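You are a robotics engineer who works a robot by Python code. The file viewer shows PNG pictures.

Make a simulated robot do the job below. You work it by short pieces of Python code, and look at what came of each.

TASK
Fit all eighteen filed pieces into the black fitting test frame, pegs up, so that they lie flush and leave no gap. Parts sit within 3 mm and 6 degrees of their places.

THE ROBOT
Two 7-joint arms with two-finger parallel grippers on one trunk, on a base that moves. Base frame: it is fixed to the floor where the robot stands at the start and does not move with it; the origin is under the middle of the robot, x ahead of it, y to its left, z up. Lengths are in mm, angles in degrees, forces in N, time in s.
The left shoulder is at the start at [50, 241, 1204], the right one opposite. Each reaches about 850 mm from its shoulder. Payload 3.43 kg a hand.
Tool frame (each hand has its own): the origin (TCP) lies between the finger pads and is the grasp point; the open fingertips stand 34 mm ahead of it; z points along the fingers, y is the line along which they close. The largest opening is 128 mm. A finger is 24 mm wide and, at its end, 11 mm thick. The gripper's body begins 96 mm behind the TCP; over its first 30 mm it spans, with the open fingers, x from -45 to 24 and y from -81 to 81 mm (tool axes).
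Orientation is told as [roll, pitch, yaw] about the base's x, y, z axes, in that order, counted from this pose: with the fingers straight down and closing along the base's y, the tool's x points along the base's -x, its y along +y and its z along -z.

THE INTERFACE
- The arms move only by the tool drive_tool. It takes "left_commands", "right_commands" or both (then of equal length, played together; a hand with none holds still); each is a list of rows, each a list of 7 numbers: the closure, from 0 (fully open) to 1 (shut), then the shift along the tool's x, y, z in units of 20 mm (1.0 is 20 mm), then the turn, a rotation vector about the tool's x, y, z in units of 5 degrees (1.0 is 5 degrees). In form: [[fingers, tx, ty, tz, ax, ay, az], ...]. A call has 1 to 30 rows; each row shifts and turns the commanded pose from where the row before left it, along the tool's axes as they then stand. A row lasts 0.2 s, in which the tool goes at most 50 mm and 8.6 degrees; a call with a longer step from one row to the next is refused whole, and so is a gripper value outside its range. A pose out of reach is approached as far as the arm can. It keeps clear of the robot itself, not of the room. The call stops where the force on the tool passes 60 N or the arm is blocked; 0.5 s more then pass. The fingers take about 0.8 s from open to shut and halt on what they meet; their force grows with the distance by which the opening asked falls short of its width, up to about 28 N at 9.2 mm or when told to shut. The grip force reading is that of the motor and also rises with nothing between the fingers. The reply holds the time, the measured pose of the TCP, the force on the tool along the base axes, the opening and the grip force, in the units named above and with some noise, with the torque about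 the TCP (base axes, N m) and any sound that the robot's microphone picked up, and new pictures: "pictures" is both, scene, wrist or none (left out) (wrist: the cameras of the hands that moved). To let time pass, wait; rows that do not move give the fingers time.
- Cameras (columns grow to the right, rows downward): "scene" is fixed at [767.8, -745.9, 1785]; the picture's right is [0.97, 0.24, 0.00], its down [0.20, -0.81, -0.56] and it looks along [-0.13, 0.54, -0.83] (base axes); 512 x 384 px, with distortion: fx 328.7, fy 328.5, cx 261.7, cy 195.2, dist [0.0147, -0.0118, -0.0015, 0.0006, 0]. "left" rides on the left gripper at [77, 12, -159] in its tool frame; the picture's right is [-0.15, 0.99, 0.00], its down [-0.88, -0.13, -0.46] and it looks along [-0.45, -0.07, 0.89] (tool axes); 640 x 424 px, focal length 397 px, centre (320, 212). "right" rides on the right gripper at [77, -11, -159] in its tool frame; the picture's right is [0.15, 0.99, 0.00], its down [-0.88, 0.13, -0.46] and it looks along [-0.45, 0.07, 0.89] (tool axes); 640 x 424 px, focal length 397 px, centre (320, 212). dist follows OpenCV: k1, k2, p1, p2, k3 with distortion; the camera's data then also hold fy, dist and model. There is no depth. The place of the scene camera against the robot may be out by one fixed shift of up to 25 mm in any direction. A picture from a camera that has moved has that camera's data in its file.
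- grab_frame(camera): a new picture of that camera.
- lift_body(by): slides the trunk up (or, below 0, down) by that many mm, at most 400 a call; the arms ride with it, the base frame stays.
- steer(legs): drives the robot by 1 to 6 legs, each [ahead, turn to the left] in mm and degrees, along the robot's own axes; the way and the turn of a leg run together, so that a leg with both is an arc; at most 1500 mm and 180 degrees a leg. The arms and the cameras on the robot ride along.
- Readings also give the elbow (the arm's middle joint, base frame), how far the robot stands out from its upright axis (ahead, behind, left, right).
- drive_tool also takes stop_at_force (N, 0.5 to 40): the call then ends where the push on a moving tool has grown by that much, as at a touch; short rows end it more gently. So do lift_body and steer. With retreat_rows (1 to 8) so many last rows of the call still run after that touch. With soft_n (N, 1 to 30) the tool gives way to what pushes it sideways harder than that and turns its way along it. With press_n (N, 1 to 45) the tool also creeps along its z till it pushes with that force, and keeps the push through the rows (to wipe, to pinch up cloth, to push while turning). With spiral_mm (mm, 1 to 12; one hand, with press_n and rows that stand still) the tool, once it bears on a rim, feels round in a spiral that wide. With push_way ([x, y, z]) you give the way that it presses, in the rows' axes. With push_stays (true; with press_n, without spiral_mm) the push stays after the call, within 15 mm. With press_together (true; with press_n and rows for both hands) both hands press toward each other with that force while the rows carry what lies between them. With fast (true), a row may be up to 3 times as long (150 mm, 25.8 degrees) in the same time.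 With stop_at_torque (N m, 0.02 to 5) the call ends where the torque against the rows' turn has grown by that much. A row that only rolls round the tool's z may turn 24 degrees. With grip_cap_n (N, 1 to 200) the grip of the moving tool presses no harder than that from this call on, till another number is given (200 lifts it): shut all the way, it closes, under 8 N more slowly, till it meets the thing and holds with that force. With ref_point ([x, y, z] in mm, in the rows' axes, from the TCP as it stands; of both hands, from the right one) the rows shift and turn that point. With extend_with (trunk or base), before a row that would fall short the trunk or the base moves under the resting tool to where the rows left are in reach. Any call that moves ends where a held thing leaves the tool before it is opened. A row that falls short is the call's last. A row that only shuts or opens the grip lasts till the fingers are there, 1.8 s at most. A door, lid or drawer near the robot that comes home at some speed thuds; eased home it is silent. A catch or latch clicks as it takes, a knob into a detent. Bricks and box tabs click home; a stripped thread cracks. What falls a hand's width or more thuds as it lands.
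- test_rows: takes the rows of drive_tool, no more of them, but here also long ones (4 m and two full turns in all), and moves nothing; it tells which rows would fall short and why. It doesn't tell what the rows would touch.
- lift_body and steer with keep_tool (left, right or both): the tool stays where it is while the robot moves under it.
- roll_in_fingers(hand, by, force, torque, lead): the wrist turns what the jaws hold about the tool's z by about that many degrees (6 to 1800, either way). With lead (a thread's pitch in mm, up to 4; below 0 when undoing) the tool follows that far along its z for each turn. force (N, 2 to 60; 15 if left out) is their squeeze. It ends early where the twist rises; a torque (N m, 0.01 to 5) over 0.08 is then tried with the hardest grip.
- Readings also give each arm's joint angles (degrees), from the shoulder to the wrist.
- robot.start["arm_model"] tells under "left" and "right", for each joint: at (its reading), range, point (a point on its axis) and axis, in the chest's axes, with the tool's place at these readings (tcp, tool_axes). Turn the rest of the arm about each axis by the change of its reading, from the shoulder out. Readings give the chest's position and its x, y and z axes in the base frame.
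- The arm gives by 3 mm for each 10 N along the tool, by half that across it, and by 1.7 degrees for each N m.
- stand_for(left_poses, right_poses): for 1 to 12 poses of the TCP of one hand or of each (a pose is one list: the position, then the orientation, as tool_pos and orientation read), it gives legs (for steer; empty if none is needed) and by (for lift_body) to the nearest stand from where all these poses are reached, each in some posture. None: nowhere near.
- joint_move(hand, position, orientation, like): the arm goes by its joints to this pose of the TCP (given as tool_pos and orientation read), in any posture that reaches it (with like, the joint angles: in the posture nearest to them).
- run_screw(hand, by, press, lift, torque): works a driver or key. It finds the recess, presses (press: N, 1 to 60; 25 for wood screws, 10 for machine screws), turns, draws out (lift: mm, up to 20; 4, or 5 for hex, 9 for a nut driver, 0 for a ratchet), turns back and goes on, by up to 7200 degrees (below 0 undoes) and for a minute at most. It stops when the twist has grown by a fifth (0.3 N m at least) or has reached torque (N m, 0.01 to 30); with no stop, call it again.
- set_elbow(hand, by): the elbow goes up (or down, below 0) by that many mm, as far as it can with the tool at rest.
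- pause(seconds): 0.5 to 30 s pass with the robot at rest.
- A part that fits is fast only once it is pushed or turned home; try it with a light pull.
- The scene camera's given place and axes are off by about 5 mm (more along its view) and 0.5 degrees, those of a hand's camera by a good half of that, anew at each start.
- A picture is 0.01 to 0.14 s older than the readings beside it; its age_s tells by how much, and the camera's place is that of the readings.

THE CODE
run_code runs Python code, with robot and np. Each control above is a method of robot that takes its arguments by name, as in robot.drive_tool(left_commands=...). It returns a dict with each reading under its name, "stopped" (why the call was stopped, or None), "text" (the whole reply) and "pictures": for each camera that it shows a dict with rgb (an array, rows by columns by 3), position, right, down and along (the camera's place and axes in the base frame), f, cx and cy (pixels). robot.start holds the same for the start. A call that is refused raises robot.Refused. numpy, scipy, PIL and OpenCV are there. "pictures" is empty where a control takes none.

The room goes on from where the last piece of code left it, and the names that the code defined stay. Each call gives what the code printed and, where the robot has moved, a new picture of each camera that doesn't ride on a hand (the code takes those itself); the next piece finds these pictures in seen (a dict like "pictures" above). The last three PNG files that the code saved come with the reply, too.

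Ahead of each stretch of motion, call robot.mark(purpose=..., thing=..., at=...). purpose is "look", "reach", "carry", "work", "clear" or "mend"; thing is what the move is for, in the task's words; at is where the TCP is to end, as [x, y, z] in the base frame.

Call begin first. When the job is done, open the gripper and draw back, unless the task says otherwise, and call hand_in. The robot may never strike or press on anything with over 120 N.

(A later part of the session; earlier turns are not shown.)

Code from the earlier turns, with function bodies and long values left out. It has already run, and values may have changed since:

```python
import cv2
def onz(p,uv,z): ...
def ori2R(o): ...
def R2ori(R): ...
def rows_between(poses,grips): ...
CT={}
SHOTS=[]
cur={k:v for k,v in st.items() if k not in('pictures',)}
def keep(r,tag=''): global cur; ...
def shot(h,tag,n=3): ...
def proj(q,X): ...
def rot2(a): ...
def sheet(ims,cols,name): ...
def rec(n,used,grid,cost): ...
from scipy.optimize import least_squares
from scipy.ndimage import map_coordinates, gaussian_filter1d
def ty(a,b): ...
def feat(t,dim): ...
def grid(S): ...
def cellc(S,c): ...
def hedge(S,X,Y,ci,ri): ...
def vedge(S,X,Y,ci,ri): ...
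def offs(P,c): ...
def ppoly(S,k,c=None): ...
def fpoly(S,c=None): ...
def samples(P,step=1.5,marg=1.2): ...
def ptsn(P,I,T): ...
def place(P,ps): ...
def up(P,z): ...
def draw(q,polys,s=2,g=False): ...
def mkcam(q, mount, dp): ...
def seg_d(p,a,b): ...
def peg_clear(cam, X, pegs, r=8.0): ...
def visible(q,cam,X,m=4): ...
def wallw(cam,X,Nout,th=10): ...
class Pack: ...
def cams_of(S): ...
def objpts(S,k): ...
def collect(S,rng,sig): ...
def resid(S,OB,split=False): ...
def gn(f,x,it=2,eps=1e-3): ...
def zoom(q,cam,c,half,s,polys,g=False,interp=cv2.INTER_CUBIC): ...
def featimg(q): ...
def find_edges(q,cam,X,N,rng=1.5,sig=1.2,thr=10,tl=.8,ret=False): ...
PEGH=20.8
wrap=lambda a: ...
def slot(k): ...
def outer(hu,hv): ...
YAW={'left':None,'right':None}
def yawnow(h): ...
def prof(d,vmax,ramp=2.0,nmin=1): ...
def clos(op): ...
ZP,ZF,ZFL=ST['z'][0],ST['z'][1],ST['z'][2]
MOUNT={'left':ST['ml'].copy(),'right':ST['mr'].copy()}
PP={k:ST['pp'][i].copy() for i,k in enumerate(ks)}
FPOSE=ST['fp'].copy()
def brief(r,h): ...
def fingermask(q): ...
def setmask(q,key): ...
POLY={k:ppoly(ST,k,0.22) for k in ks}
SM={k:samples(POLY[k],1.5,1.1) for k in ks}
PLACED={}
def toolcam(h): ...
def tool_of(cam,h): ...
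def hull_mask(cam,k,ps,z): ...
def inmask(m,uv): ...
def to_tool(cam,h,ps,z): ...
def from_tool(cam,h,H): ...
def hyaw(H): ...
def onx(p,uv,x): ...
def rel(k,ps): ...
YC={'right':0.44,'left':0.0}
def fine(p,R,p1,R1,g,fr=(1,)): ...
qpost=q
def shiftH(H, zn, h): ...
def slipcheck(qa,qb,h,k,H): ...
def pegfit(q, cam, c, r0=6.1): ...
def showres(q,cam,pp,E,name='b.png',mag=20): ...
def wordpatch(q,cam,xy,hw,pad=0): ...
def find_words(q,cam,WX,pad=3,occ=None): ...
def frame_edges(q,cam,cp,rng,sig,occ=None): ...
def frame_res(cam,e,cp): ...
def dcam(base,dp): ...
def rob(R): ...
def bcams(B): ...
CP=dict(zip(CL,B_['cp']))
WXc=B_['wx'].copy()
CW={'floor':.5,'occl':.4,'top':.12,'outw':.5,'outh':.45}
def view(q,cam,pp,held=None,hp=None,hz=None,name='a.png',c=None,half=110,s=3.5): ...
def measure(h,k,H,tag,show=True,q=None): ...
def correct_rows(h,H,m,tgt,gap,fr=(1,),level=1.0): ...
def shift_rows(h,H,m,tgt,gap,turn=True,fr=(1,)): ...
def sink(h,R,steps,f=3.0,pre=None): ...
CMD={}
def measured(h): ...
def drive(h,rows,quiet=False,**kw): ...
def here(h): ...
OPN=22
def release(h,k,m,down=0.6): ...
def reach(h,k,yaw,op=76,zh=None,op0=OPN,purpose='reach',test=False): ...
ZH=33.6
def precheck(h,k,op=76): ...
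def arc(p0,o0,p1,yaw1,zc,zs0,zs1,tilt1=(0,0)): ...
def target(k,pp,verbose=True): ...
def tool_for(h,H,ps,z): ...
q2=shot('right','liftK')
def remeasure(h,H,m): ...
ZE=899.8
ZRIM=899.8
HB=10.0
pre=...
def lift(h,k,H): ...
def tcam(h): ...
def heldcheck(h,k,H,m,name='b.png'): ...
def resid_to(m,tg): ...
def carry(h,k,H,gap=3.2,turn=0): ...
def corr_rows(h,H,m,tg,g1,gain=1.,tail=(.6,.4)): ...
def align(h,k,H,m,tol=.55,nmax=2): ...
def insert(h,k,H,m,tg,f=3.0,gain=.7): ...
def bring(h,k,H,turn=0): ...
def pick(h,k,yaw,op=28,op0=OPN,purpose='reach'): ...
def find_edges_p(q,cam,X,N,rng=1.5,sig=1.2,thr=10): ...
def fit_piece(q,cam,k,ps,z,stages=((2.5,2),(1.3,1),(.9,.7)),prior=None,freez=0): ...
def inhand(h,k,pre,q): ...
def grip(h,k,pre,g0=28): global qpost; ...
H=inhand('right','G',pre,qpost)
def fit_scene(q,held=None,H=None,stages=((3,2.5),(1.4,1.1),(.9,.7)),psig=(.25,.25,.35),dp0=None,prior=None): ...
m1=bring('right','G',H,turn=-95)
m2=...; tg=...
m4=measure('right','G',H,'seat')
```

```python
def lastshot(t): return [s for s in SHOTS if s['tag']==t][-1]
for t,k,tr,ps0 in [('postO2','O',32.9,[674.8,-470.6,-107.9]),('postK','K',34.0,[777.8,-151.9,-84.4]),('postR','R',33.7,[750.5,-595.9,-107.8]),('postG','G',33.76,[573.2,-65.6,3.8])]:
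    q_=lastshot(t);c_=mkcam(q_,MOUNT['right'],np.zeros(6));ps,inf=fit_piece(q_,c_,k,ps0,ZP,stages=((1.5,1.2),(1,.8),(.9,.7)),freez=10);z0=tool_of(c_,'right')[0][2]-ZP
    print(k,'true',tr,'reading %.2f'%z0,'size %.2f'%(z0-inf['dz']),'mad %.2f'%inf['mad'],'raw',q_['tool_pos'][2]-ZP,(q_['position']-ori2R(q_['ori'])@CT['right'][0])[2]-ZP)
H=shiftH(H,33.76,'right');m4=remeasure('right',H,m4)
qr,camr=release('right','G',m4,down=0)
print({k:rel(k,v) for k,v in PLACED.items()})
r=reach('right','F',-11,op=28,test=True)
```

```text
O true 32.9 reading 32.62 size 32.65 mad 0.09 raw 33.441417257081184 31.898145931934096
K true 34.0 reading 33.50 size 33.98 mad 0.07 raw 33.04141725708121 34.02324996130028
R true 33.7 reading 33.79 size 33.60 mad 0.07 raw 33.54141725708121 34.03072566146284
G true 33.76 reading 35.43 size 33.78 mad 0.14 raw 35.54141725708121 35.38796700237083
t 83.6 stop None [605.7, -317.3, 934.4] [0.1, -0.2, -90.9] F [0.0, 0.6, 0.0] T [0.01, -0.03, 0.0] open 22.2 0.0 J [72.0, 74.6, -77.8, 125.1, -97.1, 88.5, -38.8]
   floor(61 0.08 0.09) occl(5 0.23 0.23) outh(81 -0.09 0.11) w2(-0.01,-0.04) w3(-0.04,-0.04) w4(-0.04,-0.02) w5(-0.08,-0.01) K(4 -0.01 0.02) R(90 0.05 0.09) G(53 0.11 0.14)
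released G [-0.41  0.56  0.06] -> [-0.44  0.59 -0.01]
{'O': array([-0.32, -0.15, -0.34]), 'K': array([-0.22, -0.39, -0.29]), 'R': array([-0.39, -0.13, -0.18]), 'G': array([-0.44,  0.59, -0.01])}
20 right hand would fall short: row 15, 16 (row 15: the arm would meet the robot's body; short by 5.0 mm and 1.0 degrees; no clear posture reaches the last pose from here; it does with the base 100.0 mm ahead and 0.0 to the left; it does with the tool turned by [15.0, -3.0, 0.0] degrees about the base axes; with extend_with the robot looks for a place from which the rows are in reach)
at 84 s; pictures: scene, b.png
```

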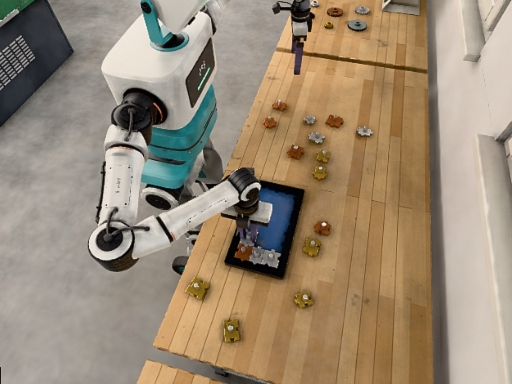

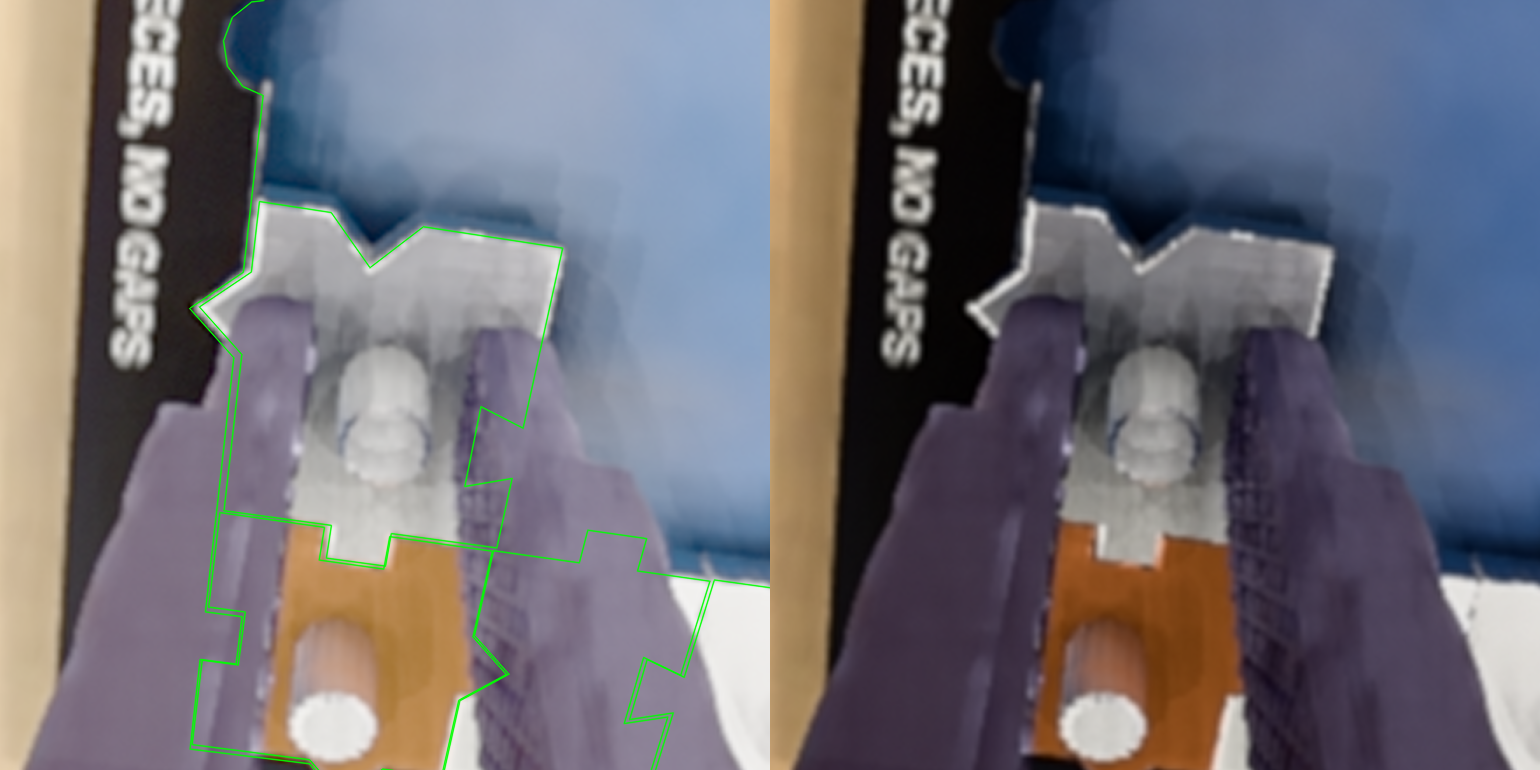

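```python
def inhand(h,k,pre,q):
    cam=mkcam(q,MOUNT[h],np.zeros(6));p,R=tool_of(cam,h)
    ps=np.r_[(p+R@[-.3,YC[h],p[2]-ZP])[:2],pre['ps'][2]]
    ps,inf=fit_piece(q,cam,k,ps,ZP,stages=((1.8,1.5),(1.2,.9),(.9,.7)),prior=np.array([2,.3,.3]),freez=.8);H_=to_tool(cam,h,ps,ZP+inf['dz'])
    print('post turned %.2f'%wrap(ps[2]-pre['ps'][2]),inf['n'],'mad %.2f'%inf['mad'],'dz %.2f'%inf['dz'],'in hand',H_[0],'%.2f'%hyaw(H_),'tilt',R2ori(R)[:2])
    sheet([zoom(pre['q'],pre['cam'],[*pre['ps'][:2],ZP],70,5,[up(place(POLY[k],pre['ps']),ZP)]),zoom(q,cam,[*ps[:2],ZP],70,5,[up(place(POLY[k],ps),ZP+inf['dz'])])],2,'c.png')
    return H_
B0=np.array([250.,0])
def canreach(h,xy,yaw,head,z=925.5):
    t=B0+rot2(-head)@(np.array(xy[:2])-B0);p,o=here(h)
    ps,a=arc(p,o,[*t,z],yaw-head,976,958,955);rows=rows_between(ps,[.8]*(len(ps)-1))[:30]
    tx=robot.test_rows(**{h+'_commands':rows})['text']
    return 'ok' if 'short' not in tx else tx.split('(row ')[1].split(';')[0][4:].replace('the arm would meet','meet')[:26]+'/'+tx.split('short by ')[1].split(' mm')[0]
for head in (0,10,18,26):
    print(head,{k:canreach('right',PP[k],y,head) for k,y in dict(F=-11,B=25,I=-100,J=-87,H=-6,A=-100,C=-40,N=-104,P=-10,Q=-20,L=-96,M=-6).items()})
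    print('   slots',{k:canreach('right',slot(k),y,head,933) for k,y in dict(A=-1,E=-1,H=-1,L=-1,M=-91,B=-91).items()})
for head in (-15,-22,-30):
    print('left',head,{k:canreach('left',PP[k],y,head) for k,y in dict(A=0,C=50,D=77,E=0,F=80).items()},'slots',{k:canreach('left',slot(k),0,head,933) for k in 'ACDEF'})
```

```text
0 {'F': "meet the robot's body/3.0", 'B': "meet the robot's body/5.0", 'I': 'ok', 'J': 'ok', 'H': 'ok', 'A': "meet the robot's body/38.0", 'C': "meet the robot's body/40.0", 'N': 'ok', 'P': 'ok', 'Q': 'ok', 'L': 'ok', 'M': 'ok'}
   slots {'A': 'ok', 'E': 'ok', 'H': 'ok', 'L': 'ok', 'M': 'ok', 'B': 'ok'}
10 {'F': 'ok', 'B': 'ok', 'I': 'ok', 'J': 'ok', 'H': 'ok', 'A': "meet the robot's body/18.0", 'C': "meet the robot's body/5.0", 'N': 'ok', 'P': 'ok', 'Q': 'ok', 'L': 'ok', 'M': 'ok'}
   slots {'A': 'ok', 'E': 'ok', 'H': 'ok', 'L': 'ok', 'M': 'ok', 'B': 'ok'}
18 {'F': 'ok', 'B': 'ok', 'I': 'ok', 'J': 'ok', 'H': 'ok', 'A': "meet the robot's body/8.0", 'C': 'ok', 'N': 'ok', 'P': 'ok', 'Q': 'ok', 'L': 'ok', 'M': 'ok'}
   slots {'A': 'ok', 'E': 'ok', 'H': 'ok', 'L': 'ok', 'M': 'ok', 'B': 'ok'}
26 {'F': 'ok', 'B': 'ok', 'I': 'ok', 'J': 'ok', 'H': 'ok', 'A': 'ok', 'C': 'ok', 'N': 'joint 2 at its end (1 is a/19.0', 'P': 'ok', 'Q': 'ok', 'L': 'ok', 'M': 'ok'}
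   slots {'A': 'joint 4 at its end (1 is a/11.0', 'E': 'joint 4 at its end (1 is a/7.0', 'H': 'joint 4 at its end (1 is a/11.0', 'L': 'ok', 'M': 'ok', 'B': 'oint 4 at its end (1 is at/13.0'}
left -15 {'A': 'oint 4 at its end (1 is at/17.0', 'C': 'ok', 'D': 'ok', 'E': 'ok', 'F': 'ok'} slots {'A': 'ok', 'C': 'ok', 'D': 'ok', 'E': 'ok', 'F': "meet the robot's body/25.0"}
left -22 {'A': 'oint 4 at its end (1 is at/27.0', 'C': 'ok', 'D': 'ok', 'E': 'ok', 'F': 'ok'} slots {'A': 'ok', 'C': 'ok', 'D': 'ok', 'E': 'ok', 'F': "meet the robot's body/4.0"}
left -30 {'A': 'oint 4 at its end (1 is at/30.0', 'C': 'ok', 'D': 'ok', 'E': 'ok', 'F': 'ok'} slots {'A': 'ok', 'C': 'ok', 'D': 'ok', 'E': 'ok', 'F': 'ok'}
at 84 s; pictures: scene
```

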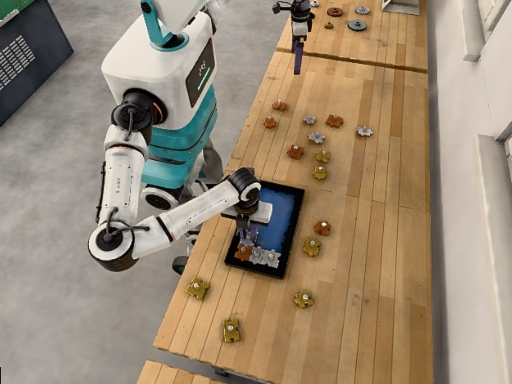

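```python
def rise(h,z=975,g=None):
    p,R=CMD[h];d=R.T@[0,0,1.];S=np.diff(np.r_[0,prof(z-p[2],20,2.5)])*(z-p[2])
    robot.mark(purpose='clear',thing='filed piece',at=[float(p[0]),float(p[1]),float(z)])
    return drive(h,[[clos(OPN) if g is None else g,*(d*s/20),0,0,0] for s in S])
def turn(deg,at):
    robot.mark(purpose='reach',thing='filed piece',at=[float(v) for v in at])
    r=keep(robot.steer(legs=[[0,deg]]));print(r['stopped'],r['robot x, y, heading'],r['chest position'])
    for h in ('left','right'): YAW[h]+=deg;CMD[h]=measured(h);brief(r,h)
rise('right')
turn(12,[*PP['F'][:2],ZP+ZH])
H=pick('right','F',-11,op0=None)
```

```text
lag [-0.9 -0.1  0.4] [-0.09 -0.05  0.14]
t 84.7 stop None [604.8, -317.4, 975.4] [0.1, -0.2, -90.9] F [1.2, -0.1, 0.1] T [0.02, 0.01, -0.04] open 22.2 0.1 J [76.1, 74.8, -73.9, 125.8, -91.6, 94.3, -38.6]
None [250.9, -2.2, 12.3] [249.1, -0.1, 1208.2]
t 86.0 stop None [503.7, 492.3, 1023.1] [0.3, -0.1, 26.6] F [0.5, -0.3, 0.3] T [0.0, -0.01, 0.02] open 127.9 0.2 J [107.0, 88.0, -97.7, 115.8, -85.6, 98.3, -137.1]
t 86.0 stop None [664.2, -238.0, 975.6] [0.1, -0.2, -79.0] F [0.1, 0.0, 1.0] T [0.02, 0.0, -0.02] open 22.2 0.0 J [76.1, 74.7, -73.9, 125.6, -91.6, 94.4, -38.6]
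   lag [-0.93  1.34 -0.56] [ 0.1  -0.02 -0.  ]
t 89.4 stop None [739.2, 147.6, 928.4] [0.1, 0.0, -11.0] F [0.1, -0.3, 0.7] T [0.0, -0.01, 0.01] open 28.2 0.0 J [81.4, -0.7, -84.7, 62.9, -100.1, 90.7, -93.8]
pre [741.38 144.7  -10.67] vs survey [ 1.25 -1.56  0.02] peg [ 0.27 -0.29  5.62] 75 mad 0.08 in hand [-2.78 -2.15 36.28] 179.62 [  0.16   0.02 -11.05]
   lag [-1.3   0.69 -0.26] [ 0.06 -0.   -0.  ]
t 91.0 stop None [740.9, 144.3, 925.9] [0.0, 0.0, -11.0] F [-0.7, -0.1, 0.1] T [0.01, 0.03, -0.01] open 11.9 27.8 J [81.3, -0.5, -84.9, 62.7, -100.2, 90.5, -94.2]
post turned -0.09 75 mad 0.09 dz 1.95 in hand [ 0.76  0.22 32.14] 179.68 tilt [0.07 0.05]
at 91 s; pictures: scene, c.png
```

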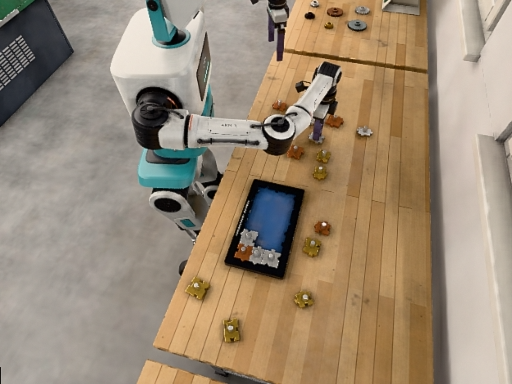

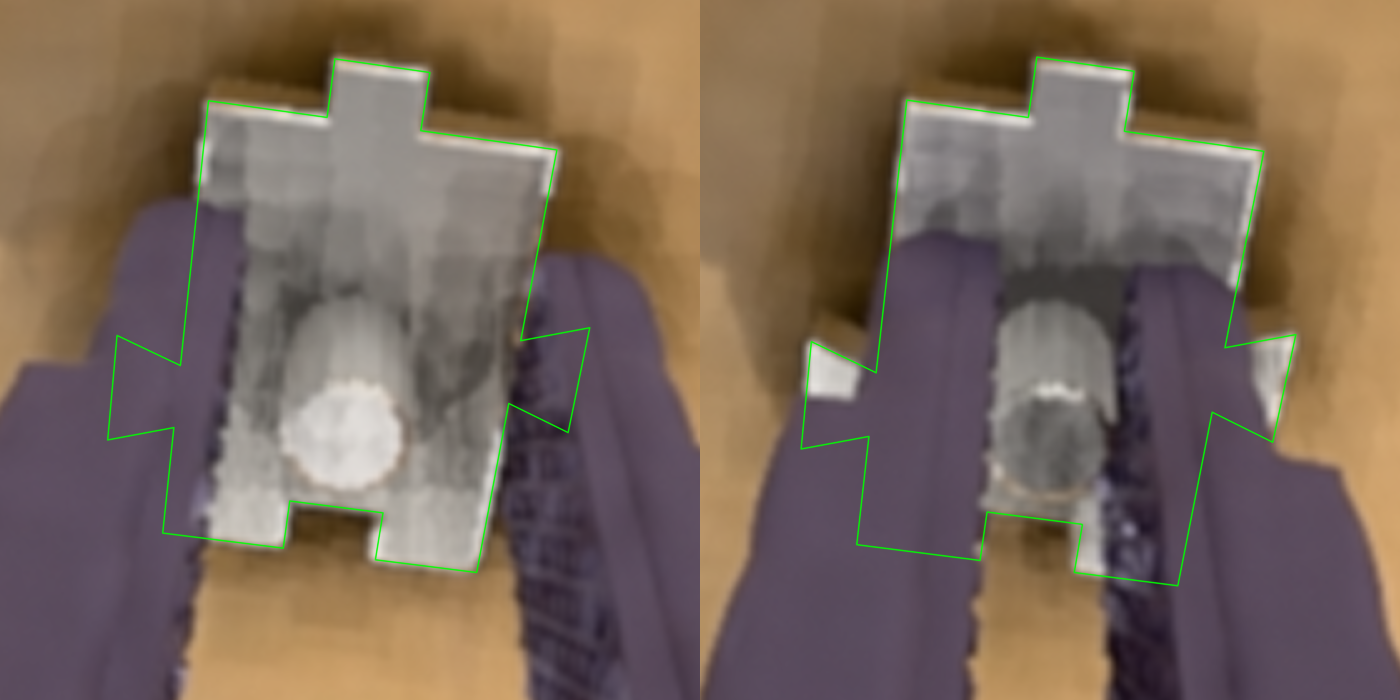

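```python
def inhand(h,k,pre,q):
    cam=mkcam(q,MOUNT[h],np.zeros(6));p,R=tool_of(cam,h);zr=p[2]-ZP
    ps=np.r_[(p+R@[-.3,YC[h],zr])[:2],pre['ps'][2]]
    ps,inf=fit_piece(q,cam,k,ps,ZP,stages=((1.8,1.5),(1.2,.9),(.9,.7)),prior=np.array([2,.3,.3]),freez=3);zs=zr-inf['dz']
    zz=np.array([zr,zs,ZH]);zn=.6*np.median(zz)+.4*zz.mean();H_=shiftH(to_tool(cam,h,ps,ZP+inf['dz']),zn,h);p0,z=from_tool(cam,h,H_)
    ps,inf=fit_piece(q,cam,k,p0,z,stages=((.9,.7),),prior=np.array([2,2,.5]));H_=to_tool(cam,h,ps,z)
    print('post turned %.2f'%wrap(ps[2]-pre['ps'][2]),inf['n'],'mad %.2f'%inf['mad'],'heights',zz,'in hand',H_[0],'%.2f'%hyaw(H_),'tilt',R2ori(R)[:2])
    sheet([zoom(pre['q'],pre['cam'],[*pre['ps'][:2],ZP],70,5,[up(place(POLY[k],pre['ps']),ZP)]),zoom(q,cam,[*ps[:2],ZP],70,5,[up(place(POLY[k],ps),z)])],2,'c.png')
    return H_
H=inhand('right','F',pre,qpost)
m1=bring('right','F',H,turn=-81)
if m1: m2,tg=align('right','F',H,m1)
```

```text
post turned -0.09 75 mad 0.15 heights [34.09 32.09 33.6 ] in hand [ 0.32  0.32 33.46] 179.68 tilt [0.07 0.05]
   lag [0.06 0.25 0.2 ] [ 0.05 -0.   -0.1 ]
t 92.7 stop None [742.0, 144.0, 972.2] [0.0, 0.0, -11.1] F [0.2, 0.5, -1.0] T [0.01, -0.03, 0.03] open 11.9 28.0 J [85.6, -0.3, -82.5, 63.5, -97.4, 94.7, -93.7]
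   lag [0.73 0.55 0.34] [-0.1  -0.1   0.17]
t 96.5 stop None [644.4, -317.9, 946.8] [0.1, -0.1, -91.7] F [1.3, 0.7, -1.9] T [0.01, 0.0, -0.02] open 11.9 28.2 J [70.1, 91.1, -75.5, 126.7, -93.1, 85.4, -40.5]
hov dp [-2.2   0.33  0.2  -0.06  0.02 -0.09] | over rim 3.27 | held [-0.55 -1.25 -0.18] peg moved [1.84 0.31] tool [ 642.   -318.03  946.53] [  0.16  -0.09 -91.83]
   floor(71 0.02 0.09) occl(4 0.44 0.44) outh(102 -0.04 0.10) w3(-0.09,-0.06) w4(-0.09,-0.04) w5(-0.14,-0.05) O(47 -0.05 0.07) K(11 -0.08 0.08) R(55 -0.02 0.10) G(58 -0.02 0.09)
   O[-0.53 -0.09 -0.49] K[-0.32 -0.46 -0.32] R[-0.36 -0.12 -0.18] G[-0.38  0.59 -0.03]
   refit in hand [-0.06  0.07  0.  ] -0.11 75 0.21
target F [-0.26  0.33 -0.26] least gap -0.04
   off by [ 0.29  1.58 -0.08] least gap now -1.41
t 97.4 stop None [643.8, -318.0, 945.2] [0.1, -0.1, -91.7] F [0.1, -1.8, -1.4] T [-0.04, 0.03, -0.01] open 11.9 28.1 J [69.9, 90.9, -75.6, 126.4, -93.2, 85.3, -40.5]
cor dp [-0.54  0.18  0.39 -0.03 -0.   -0.08] | over rim 1.77 | held [-0.79  0.32 -0.17] peg moved [1.95 0.2 ] tool [ 643.59 -317.82  945.04] [  0.14  -0.1  -91.82]
   floor(67 -0.00 0.10) occl(4 0.59 0.59) outh(102 -0.06 0.09) w3(-0.07,-0.03) w4(-0.06,-0.02) w5(-0.12,-0.05) O(48 -0.05 0.06) K(12 -0.08 0.08) R(53 0.01 0.13) G(59 -0.01 0.07)
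   O[-0.48 -0.06 -0.48] K[-0.32 -0.44 -0.31] R[-0.42 -0.09 -0.2 ] G[-0.38  0.55 -0.03]
   off by [ 0.54 -0.01 -0.08] least gap now -0.06
at 97 s; pictures: scene, c.png, a.png, b.png
```

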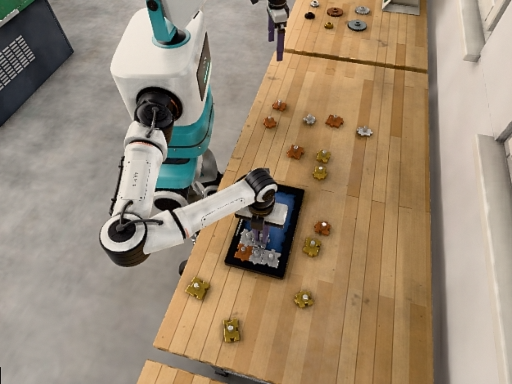

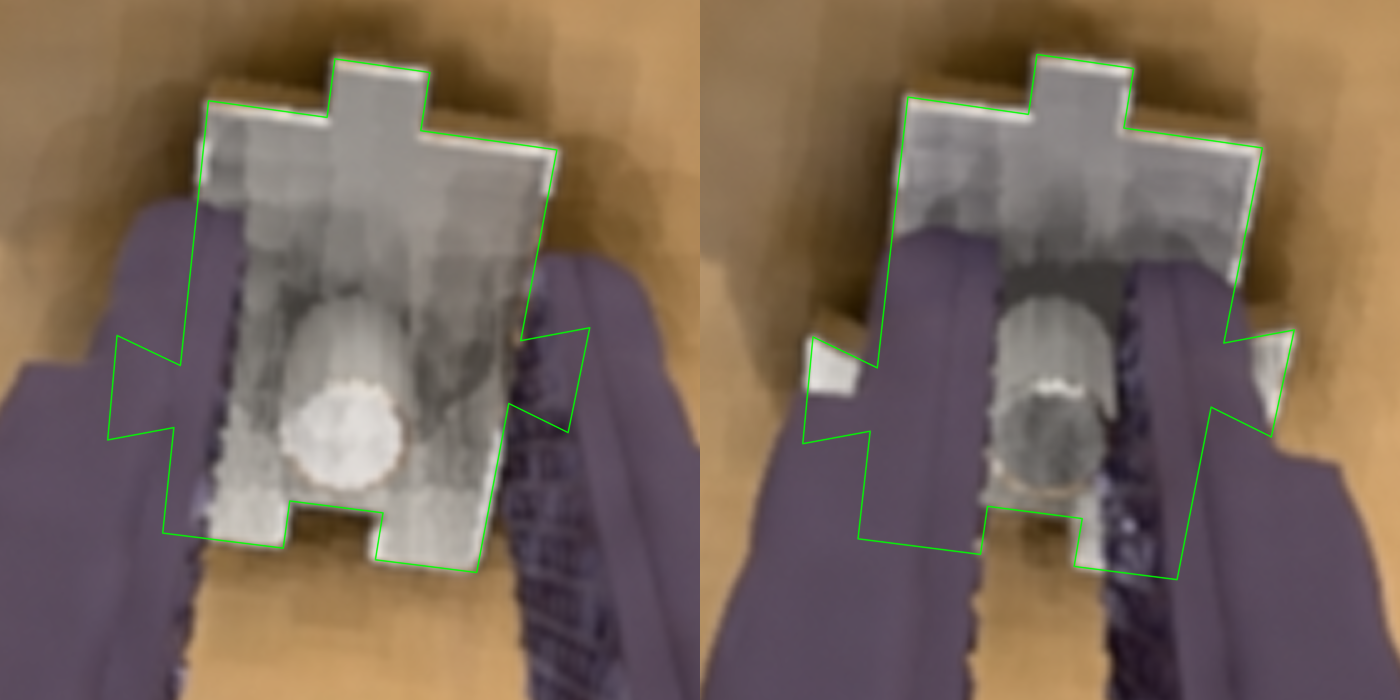

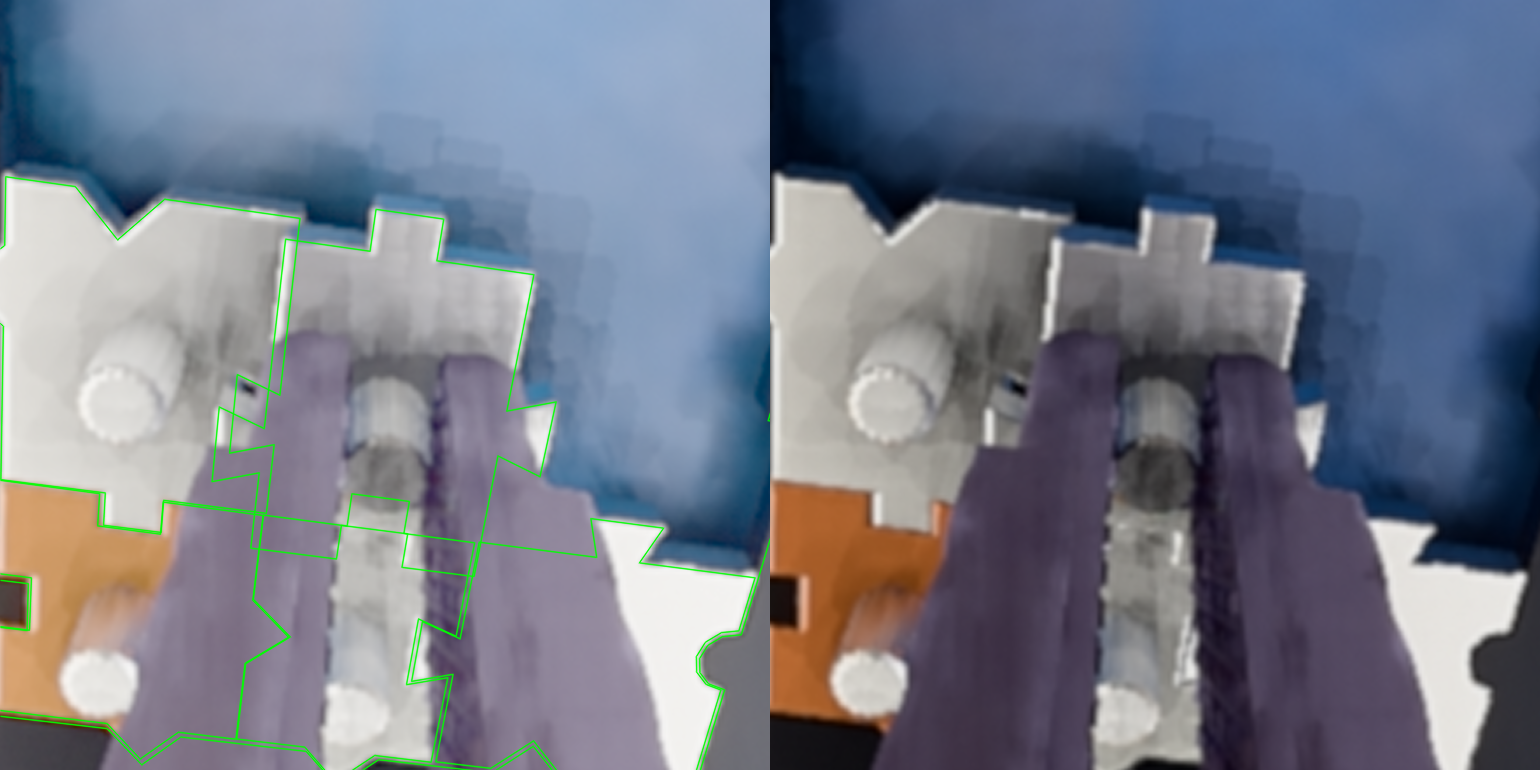

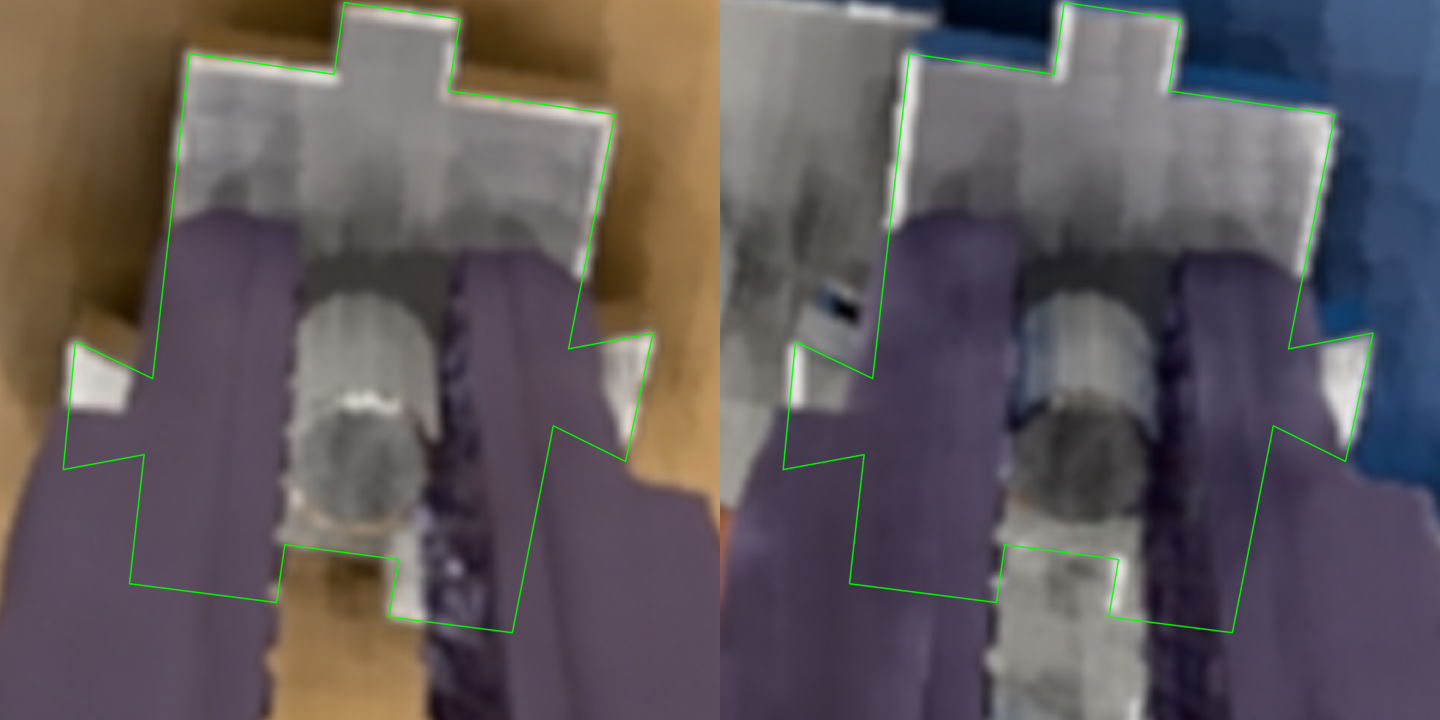

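```python
r=insert('right','F',H,m2,tg);m4=measure('right','F',H,'seat')
```

```text
t 100.3 stop stopped in row 12 (right hand): the force on the tool changed by as much as was asked; the commanded pose now lies on the row's line, as far along as the tool got [644.5, -319.9, 933.3] [0.1, 0.0, -91.7] F [0.5, -0.1, -0.3] T [0.02, 0.02, -0.02] open 11.9 28.1 J [68.5, 90.8, -76.6, 126.2, -94.7, 83.3, -40.5]
["stopped in row 12 (right hand): the force on the tool changed by as much as was asked; the commanded pose now lies on the row's line, as far along as the tool got"]
seat dp [-1.96  0.13 -0.6  -0.05  0.02 -0.12] | over rim -10.34 | held [-0.09 -0.37 -0.17] peg moved [0.82 0.6 ] tool [ 642.89 -318.54  932.93] [  0.12  -0.04 -91.82]
   floor(70 0.06 0.11) occl(4 0.44 0.44) outh(84 -0.05 0.11) w3(-0.05,-0.08) w4(-0.08,-0.03) w5(-0.10,-0.08) O(46 -0.07 0.07) K(12 -0.10 0.10) R(53 -0.00 0.11) G(59 0.08 0.14)
   O[-0.51 -0.09 -0.5 ] K[-0.38 -0.46 -0.3 ] R[-0.41 -0.1  -0.18] G[-0.38  0.03 -0.03]
at 100 s; pictures: scene, a.png
```

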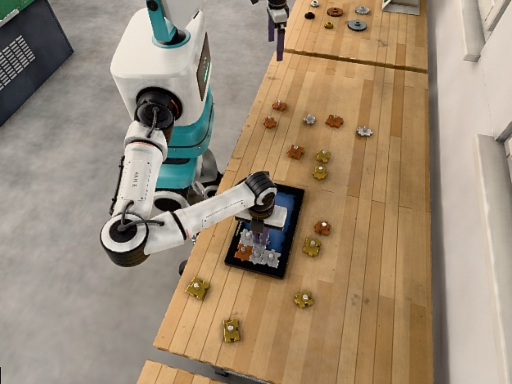

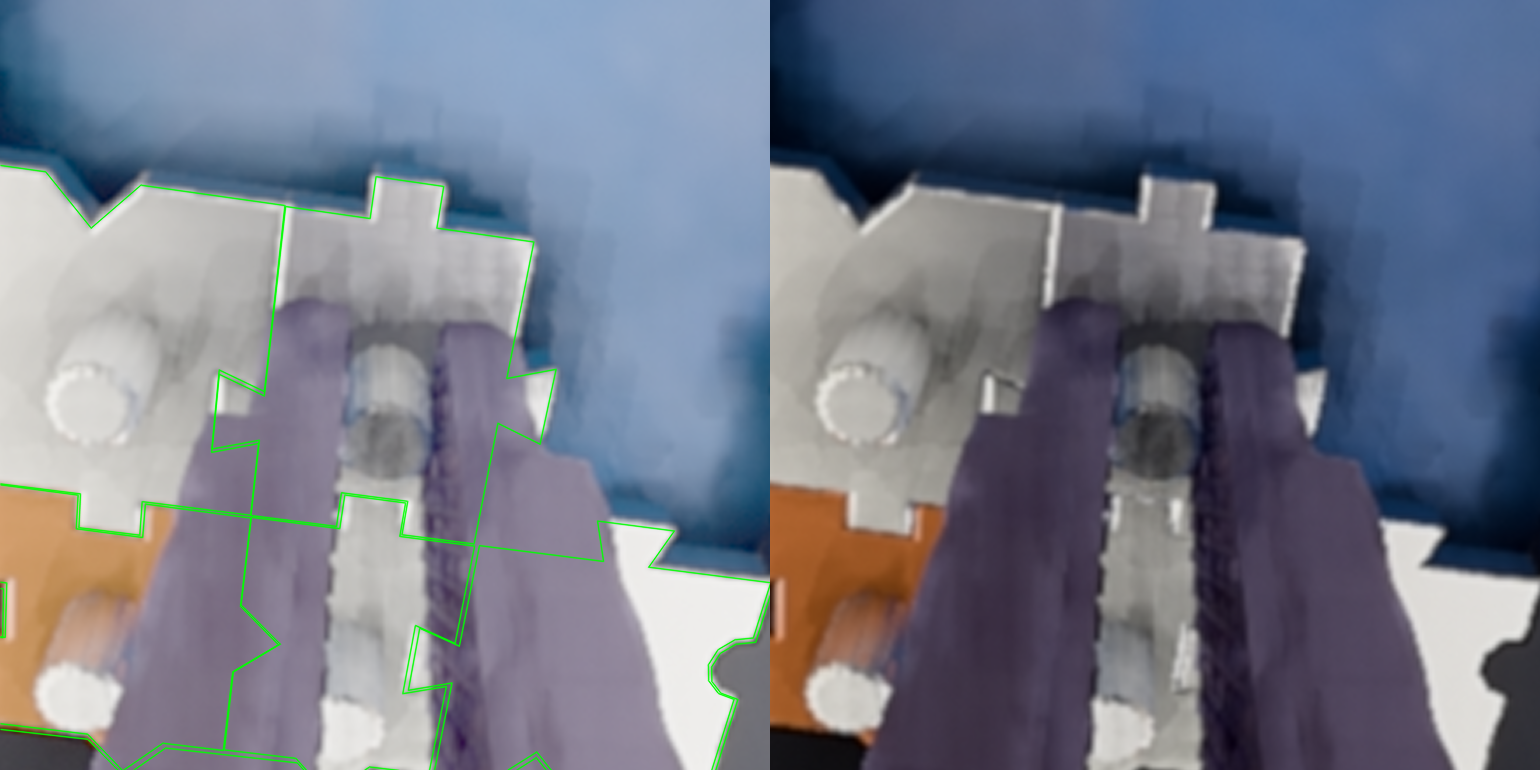

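```python
def seated(m): return -11.6<m['z']-HB-ZRIM<-8.6
def letgo(h,k,H,m):
    fz=cur[h+'_wrist_force'][2]
    if fz>-.9:
        H=shiftH(H,H[0][2]+(m['z']-ZE),h);m=remeasure(h,H,m)
    release(h,k,m,down=0 if fz>-.9 else .5)
    print('   ',' '.join('%s%s'%(k_,rel(k_,v)) for k_,v in PLACED.items()))
def cycle(h,k,yaw,turn_,op0=OPN,purpose='reach'):
    global H,m1,m2,m4,tg
    H=pick(h,k,yaw,op0=op0,purpose=purpose)
    if H is None: return False
    return finish(h,k,turn_)
def finish(h,k,turn_):
    global H,m1,m2,m4,tg
    if not 11<cur[h+'_opening']<13.2: print('odd opening');return False
    m1=bring(h,k,H,turn=turn_)
    if not m1: return False
    if np.linalg.norm(rel(k,m1['p0'])[:2])>4: print('far off');return False
    m2,tg=align(h,k,H,m1,tol=.6)
    if np.linalg.norm(resid_to(m2,tg)[:2])>.9: print('not lined up');return False
    r=insert(h,k,H,m2,tg);m4=measure(h,k,H,'seat');print('SEATED' if seated(m4) else 'NOT SEATED');return seated(m4)
letgo('right','F',H,m4)
ok=cycle('right','N',-104,103)
```

```text
t 101.0 stop None [644.5, -319.8, 933.3] [0.1, 0.0, -91.7] F [0.1, -0.7, 0.9] T [-0.01, 0.0, 0.01] open 22.3 0.1 J [68.5, 90.8, -76.6, 126.2, -94.7, 83.3, -40.5]
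   floor(70 0.02 0.11) occl(4 0.49 0.49) outh(83 -0.06 0.09) w3(-0.08,-0.05) w4(-0.11,-0.04) w5(-0.12,-0.05) O(45 -0.04 0.07) R(34 0.02 0.11) G(60 0.01 0.10) F(38 0.10 0.11)
released F [-0.23 -0.39 -0.17] -> [-0.28 -0.31 -0.21]
    O[-0.61 -0.09 -0.57] K[-0.38 -0.46 -0.3 ] R[-0.43 -0.06 -0.13] G[-0.4  -0.19 -0.2 ] F[-0.28 -0.31 -0.21]
   lag [-1.    1.69  1.04] [ 0.05  0.19 -0.1 ]
t 104.3 stop None [505.1, -494.1, 930.0] [-0.2, 0.0, -104.1] F [-0.4, 0.3, -0.2] T [0.04, -0.05, 0.02] open 27.8 0.0 J [74.1, 131.7, -92.0, 125.8, -89.4, 72.8, -70.1]
pre [ 506.98 -496.01  165.89] vs survey [ 0.88 -0.23 -0.08] peg [-0.23 -0.89  6.01] 82 mad 0.21 in hand [-1.27  2.09 38.13] -90.02 [  -0.12    0.01 -104.13]
   lag [ 1.03 -1.5  -1.64] [ 0.06  0.21 -0.08]
t 105.7 stop None [508.3, -498.6, 923.0] [-0.2, 0.0, -104.1] F [-0.2, 0.1, 0.2] T [-0.01, 0.01, 0.0] open 12.6 27.7 J [73.9, 131.1, -93.0, 125.0, -89.9, 71.8, -70.3]
post turned -0.12 87 mad 0.10 heights [31.3  30.62 33.6 ] in hand [ 1.09  0.31 31.52] -89.95 tilt [-0.15  0.03]
   lag [-0.97  1.3   0.4 ] [ 0.05  0.17 -0.06]
t 107.6 stop None [506.5, -496.1, 972.4] [-0.2, 0.0, -104.1] F [-0.4, -0.7, -2.6] T [-0.03, 0.02, 0.02] open 12.6 27.9 J [74.5, 133.5, -83.6, 125.6, -84.1, 80.0, -71.7]
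   lag [ 0.19  1.17 -0.32] [-0.3   0.01 -0.31]
t 111.2 stop None [686.8, -318.2, 944.2] [-0.3, 0.0, -1.7] F [0.1, 0.0, -2.5] T [-0.03, 0.01, 0.0] open 12.6 28.6 J [67.7, 84.3, -71.7, 117.4, -93.8, 87.7, -133.4]
hov dp [-0.23  0.67  0.43 -0.04 -0.01 -0.09] | over rim 3.12 | held [-2.05 -0.86 -0.54] peg moved [-0.22  0.19] tool [ 685.95 -317.47  944.44] [-0.25  0.06 -1.82]
   floor(82 0.03 0.05) occl(10 0.20 0.24) outh(83 -0.09 0.13) O(6 0.07 0.07) K(27 0.01 0.05) R(65 0.01 0.06) G(16 -0.01 0.04) F(26 -0.05 0.10)
   O[-0.55 -0.09 -0.6 ] K[-0.3  -0.46 -0.28] R[-0.41 -0.11 -0.11] G[-0.3  -0.2  -0.22] F[-0.13 -0.32 -0.14]
   refit in hand [-0.13 -0.08  0.  ] 0.13 90 0.11
target N [-0.27 -0.14 -0.06] least gap 0.23
   off by [1.78 0.72 0.48] least gap now -1.37
t 112.1 stop None [686.9, -319.5, 943.1] [-0.2, 0.0, -1.3] F [0.8, 0.6, -2.3] T [0.0, 0.0, -0.01] open 12.6 27.7 J [67.5, 84.4, -71.8, 117.1, -93.9, 87.4, -134.2]
cor dp [ 0.69  0.58 -0.01 -0.08  0.01 -0.02] | over rim 1.58 | held [-0.4  -0.   -0.04] peg moved [-0.18  0.18] tool [ 686.77 -319.13  942.89] [-0.24  0.05 -1.32]
   floor(81 0.03 0.06) occl(10 0.16 0.30) outh(82 -0.08 0.14) O(5 0.07 0.07) K(26 -0.02 0.06) R(64 0.01 0.06) G(16 -0.04 0.05) F(27 -0.03 0.09)
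   O[-0.56 -0.09 -0.61] K[-0.32 -0.44 -0.4 ] R[-0.39 -0.12 -0.24] G[-0.25 -0.19 -0.24] F[-0.15 -0.37 -0.09]
   off by [ 0.14 -0.15 -0.06] least gap now 0.09
t 115.0 stop stopped in row 12 (right hand): the force on the tool changed by as much as was asked; the commanded pose now lies on the row's line, as far along as the tool got [687.0, -320.3, 933.1] [-0.2, 0.0, -1.3] F [0.2, -0.2, -2.5] T [0.02, 0.0, 0.03] open 12.6 28.3 J [66.3, 84.2, -72.5, 116.9, -94.9, 85.8, -134.2]
["stopped in row 12 (right hand): the force on the tool changed by as much as was asked; the commanded pose now lies on the row's line, as far along as the tool got"]
seat dp [ 0.15  0.61 -0.39 -0.08  0.05 -0.06] | over rim -9.22 | held [-0.04 -0.16 -0.06] peg moved [-0.21  0.18] tool [ 686.64 -319.49  932.09] [-0.23  0.11 -1.34]
   floor(68 0.05 0.06) occl(10 -0.01 0.19) outh(82 -0.08 0.13) O(5 0.03 0.03) K(27 0.00 0.03) R(64 -0.00 0.11) G(16 -0.05 0.06) F(25 -0.02 0.05)
   O[-0.59 -0.09 -0.58] K[-0.28 -0.48 -0.31] R[-0.34 -0.13 -0.24] G[-0.26 -0.18 -0.24] F[-0.13 -0.38 -0.17]
SEATED
at 115 s; pictures: scene, c.png, b.png, a.png
```

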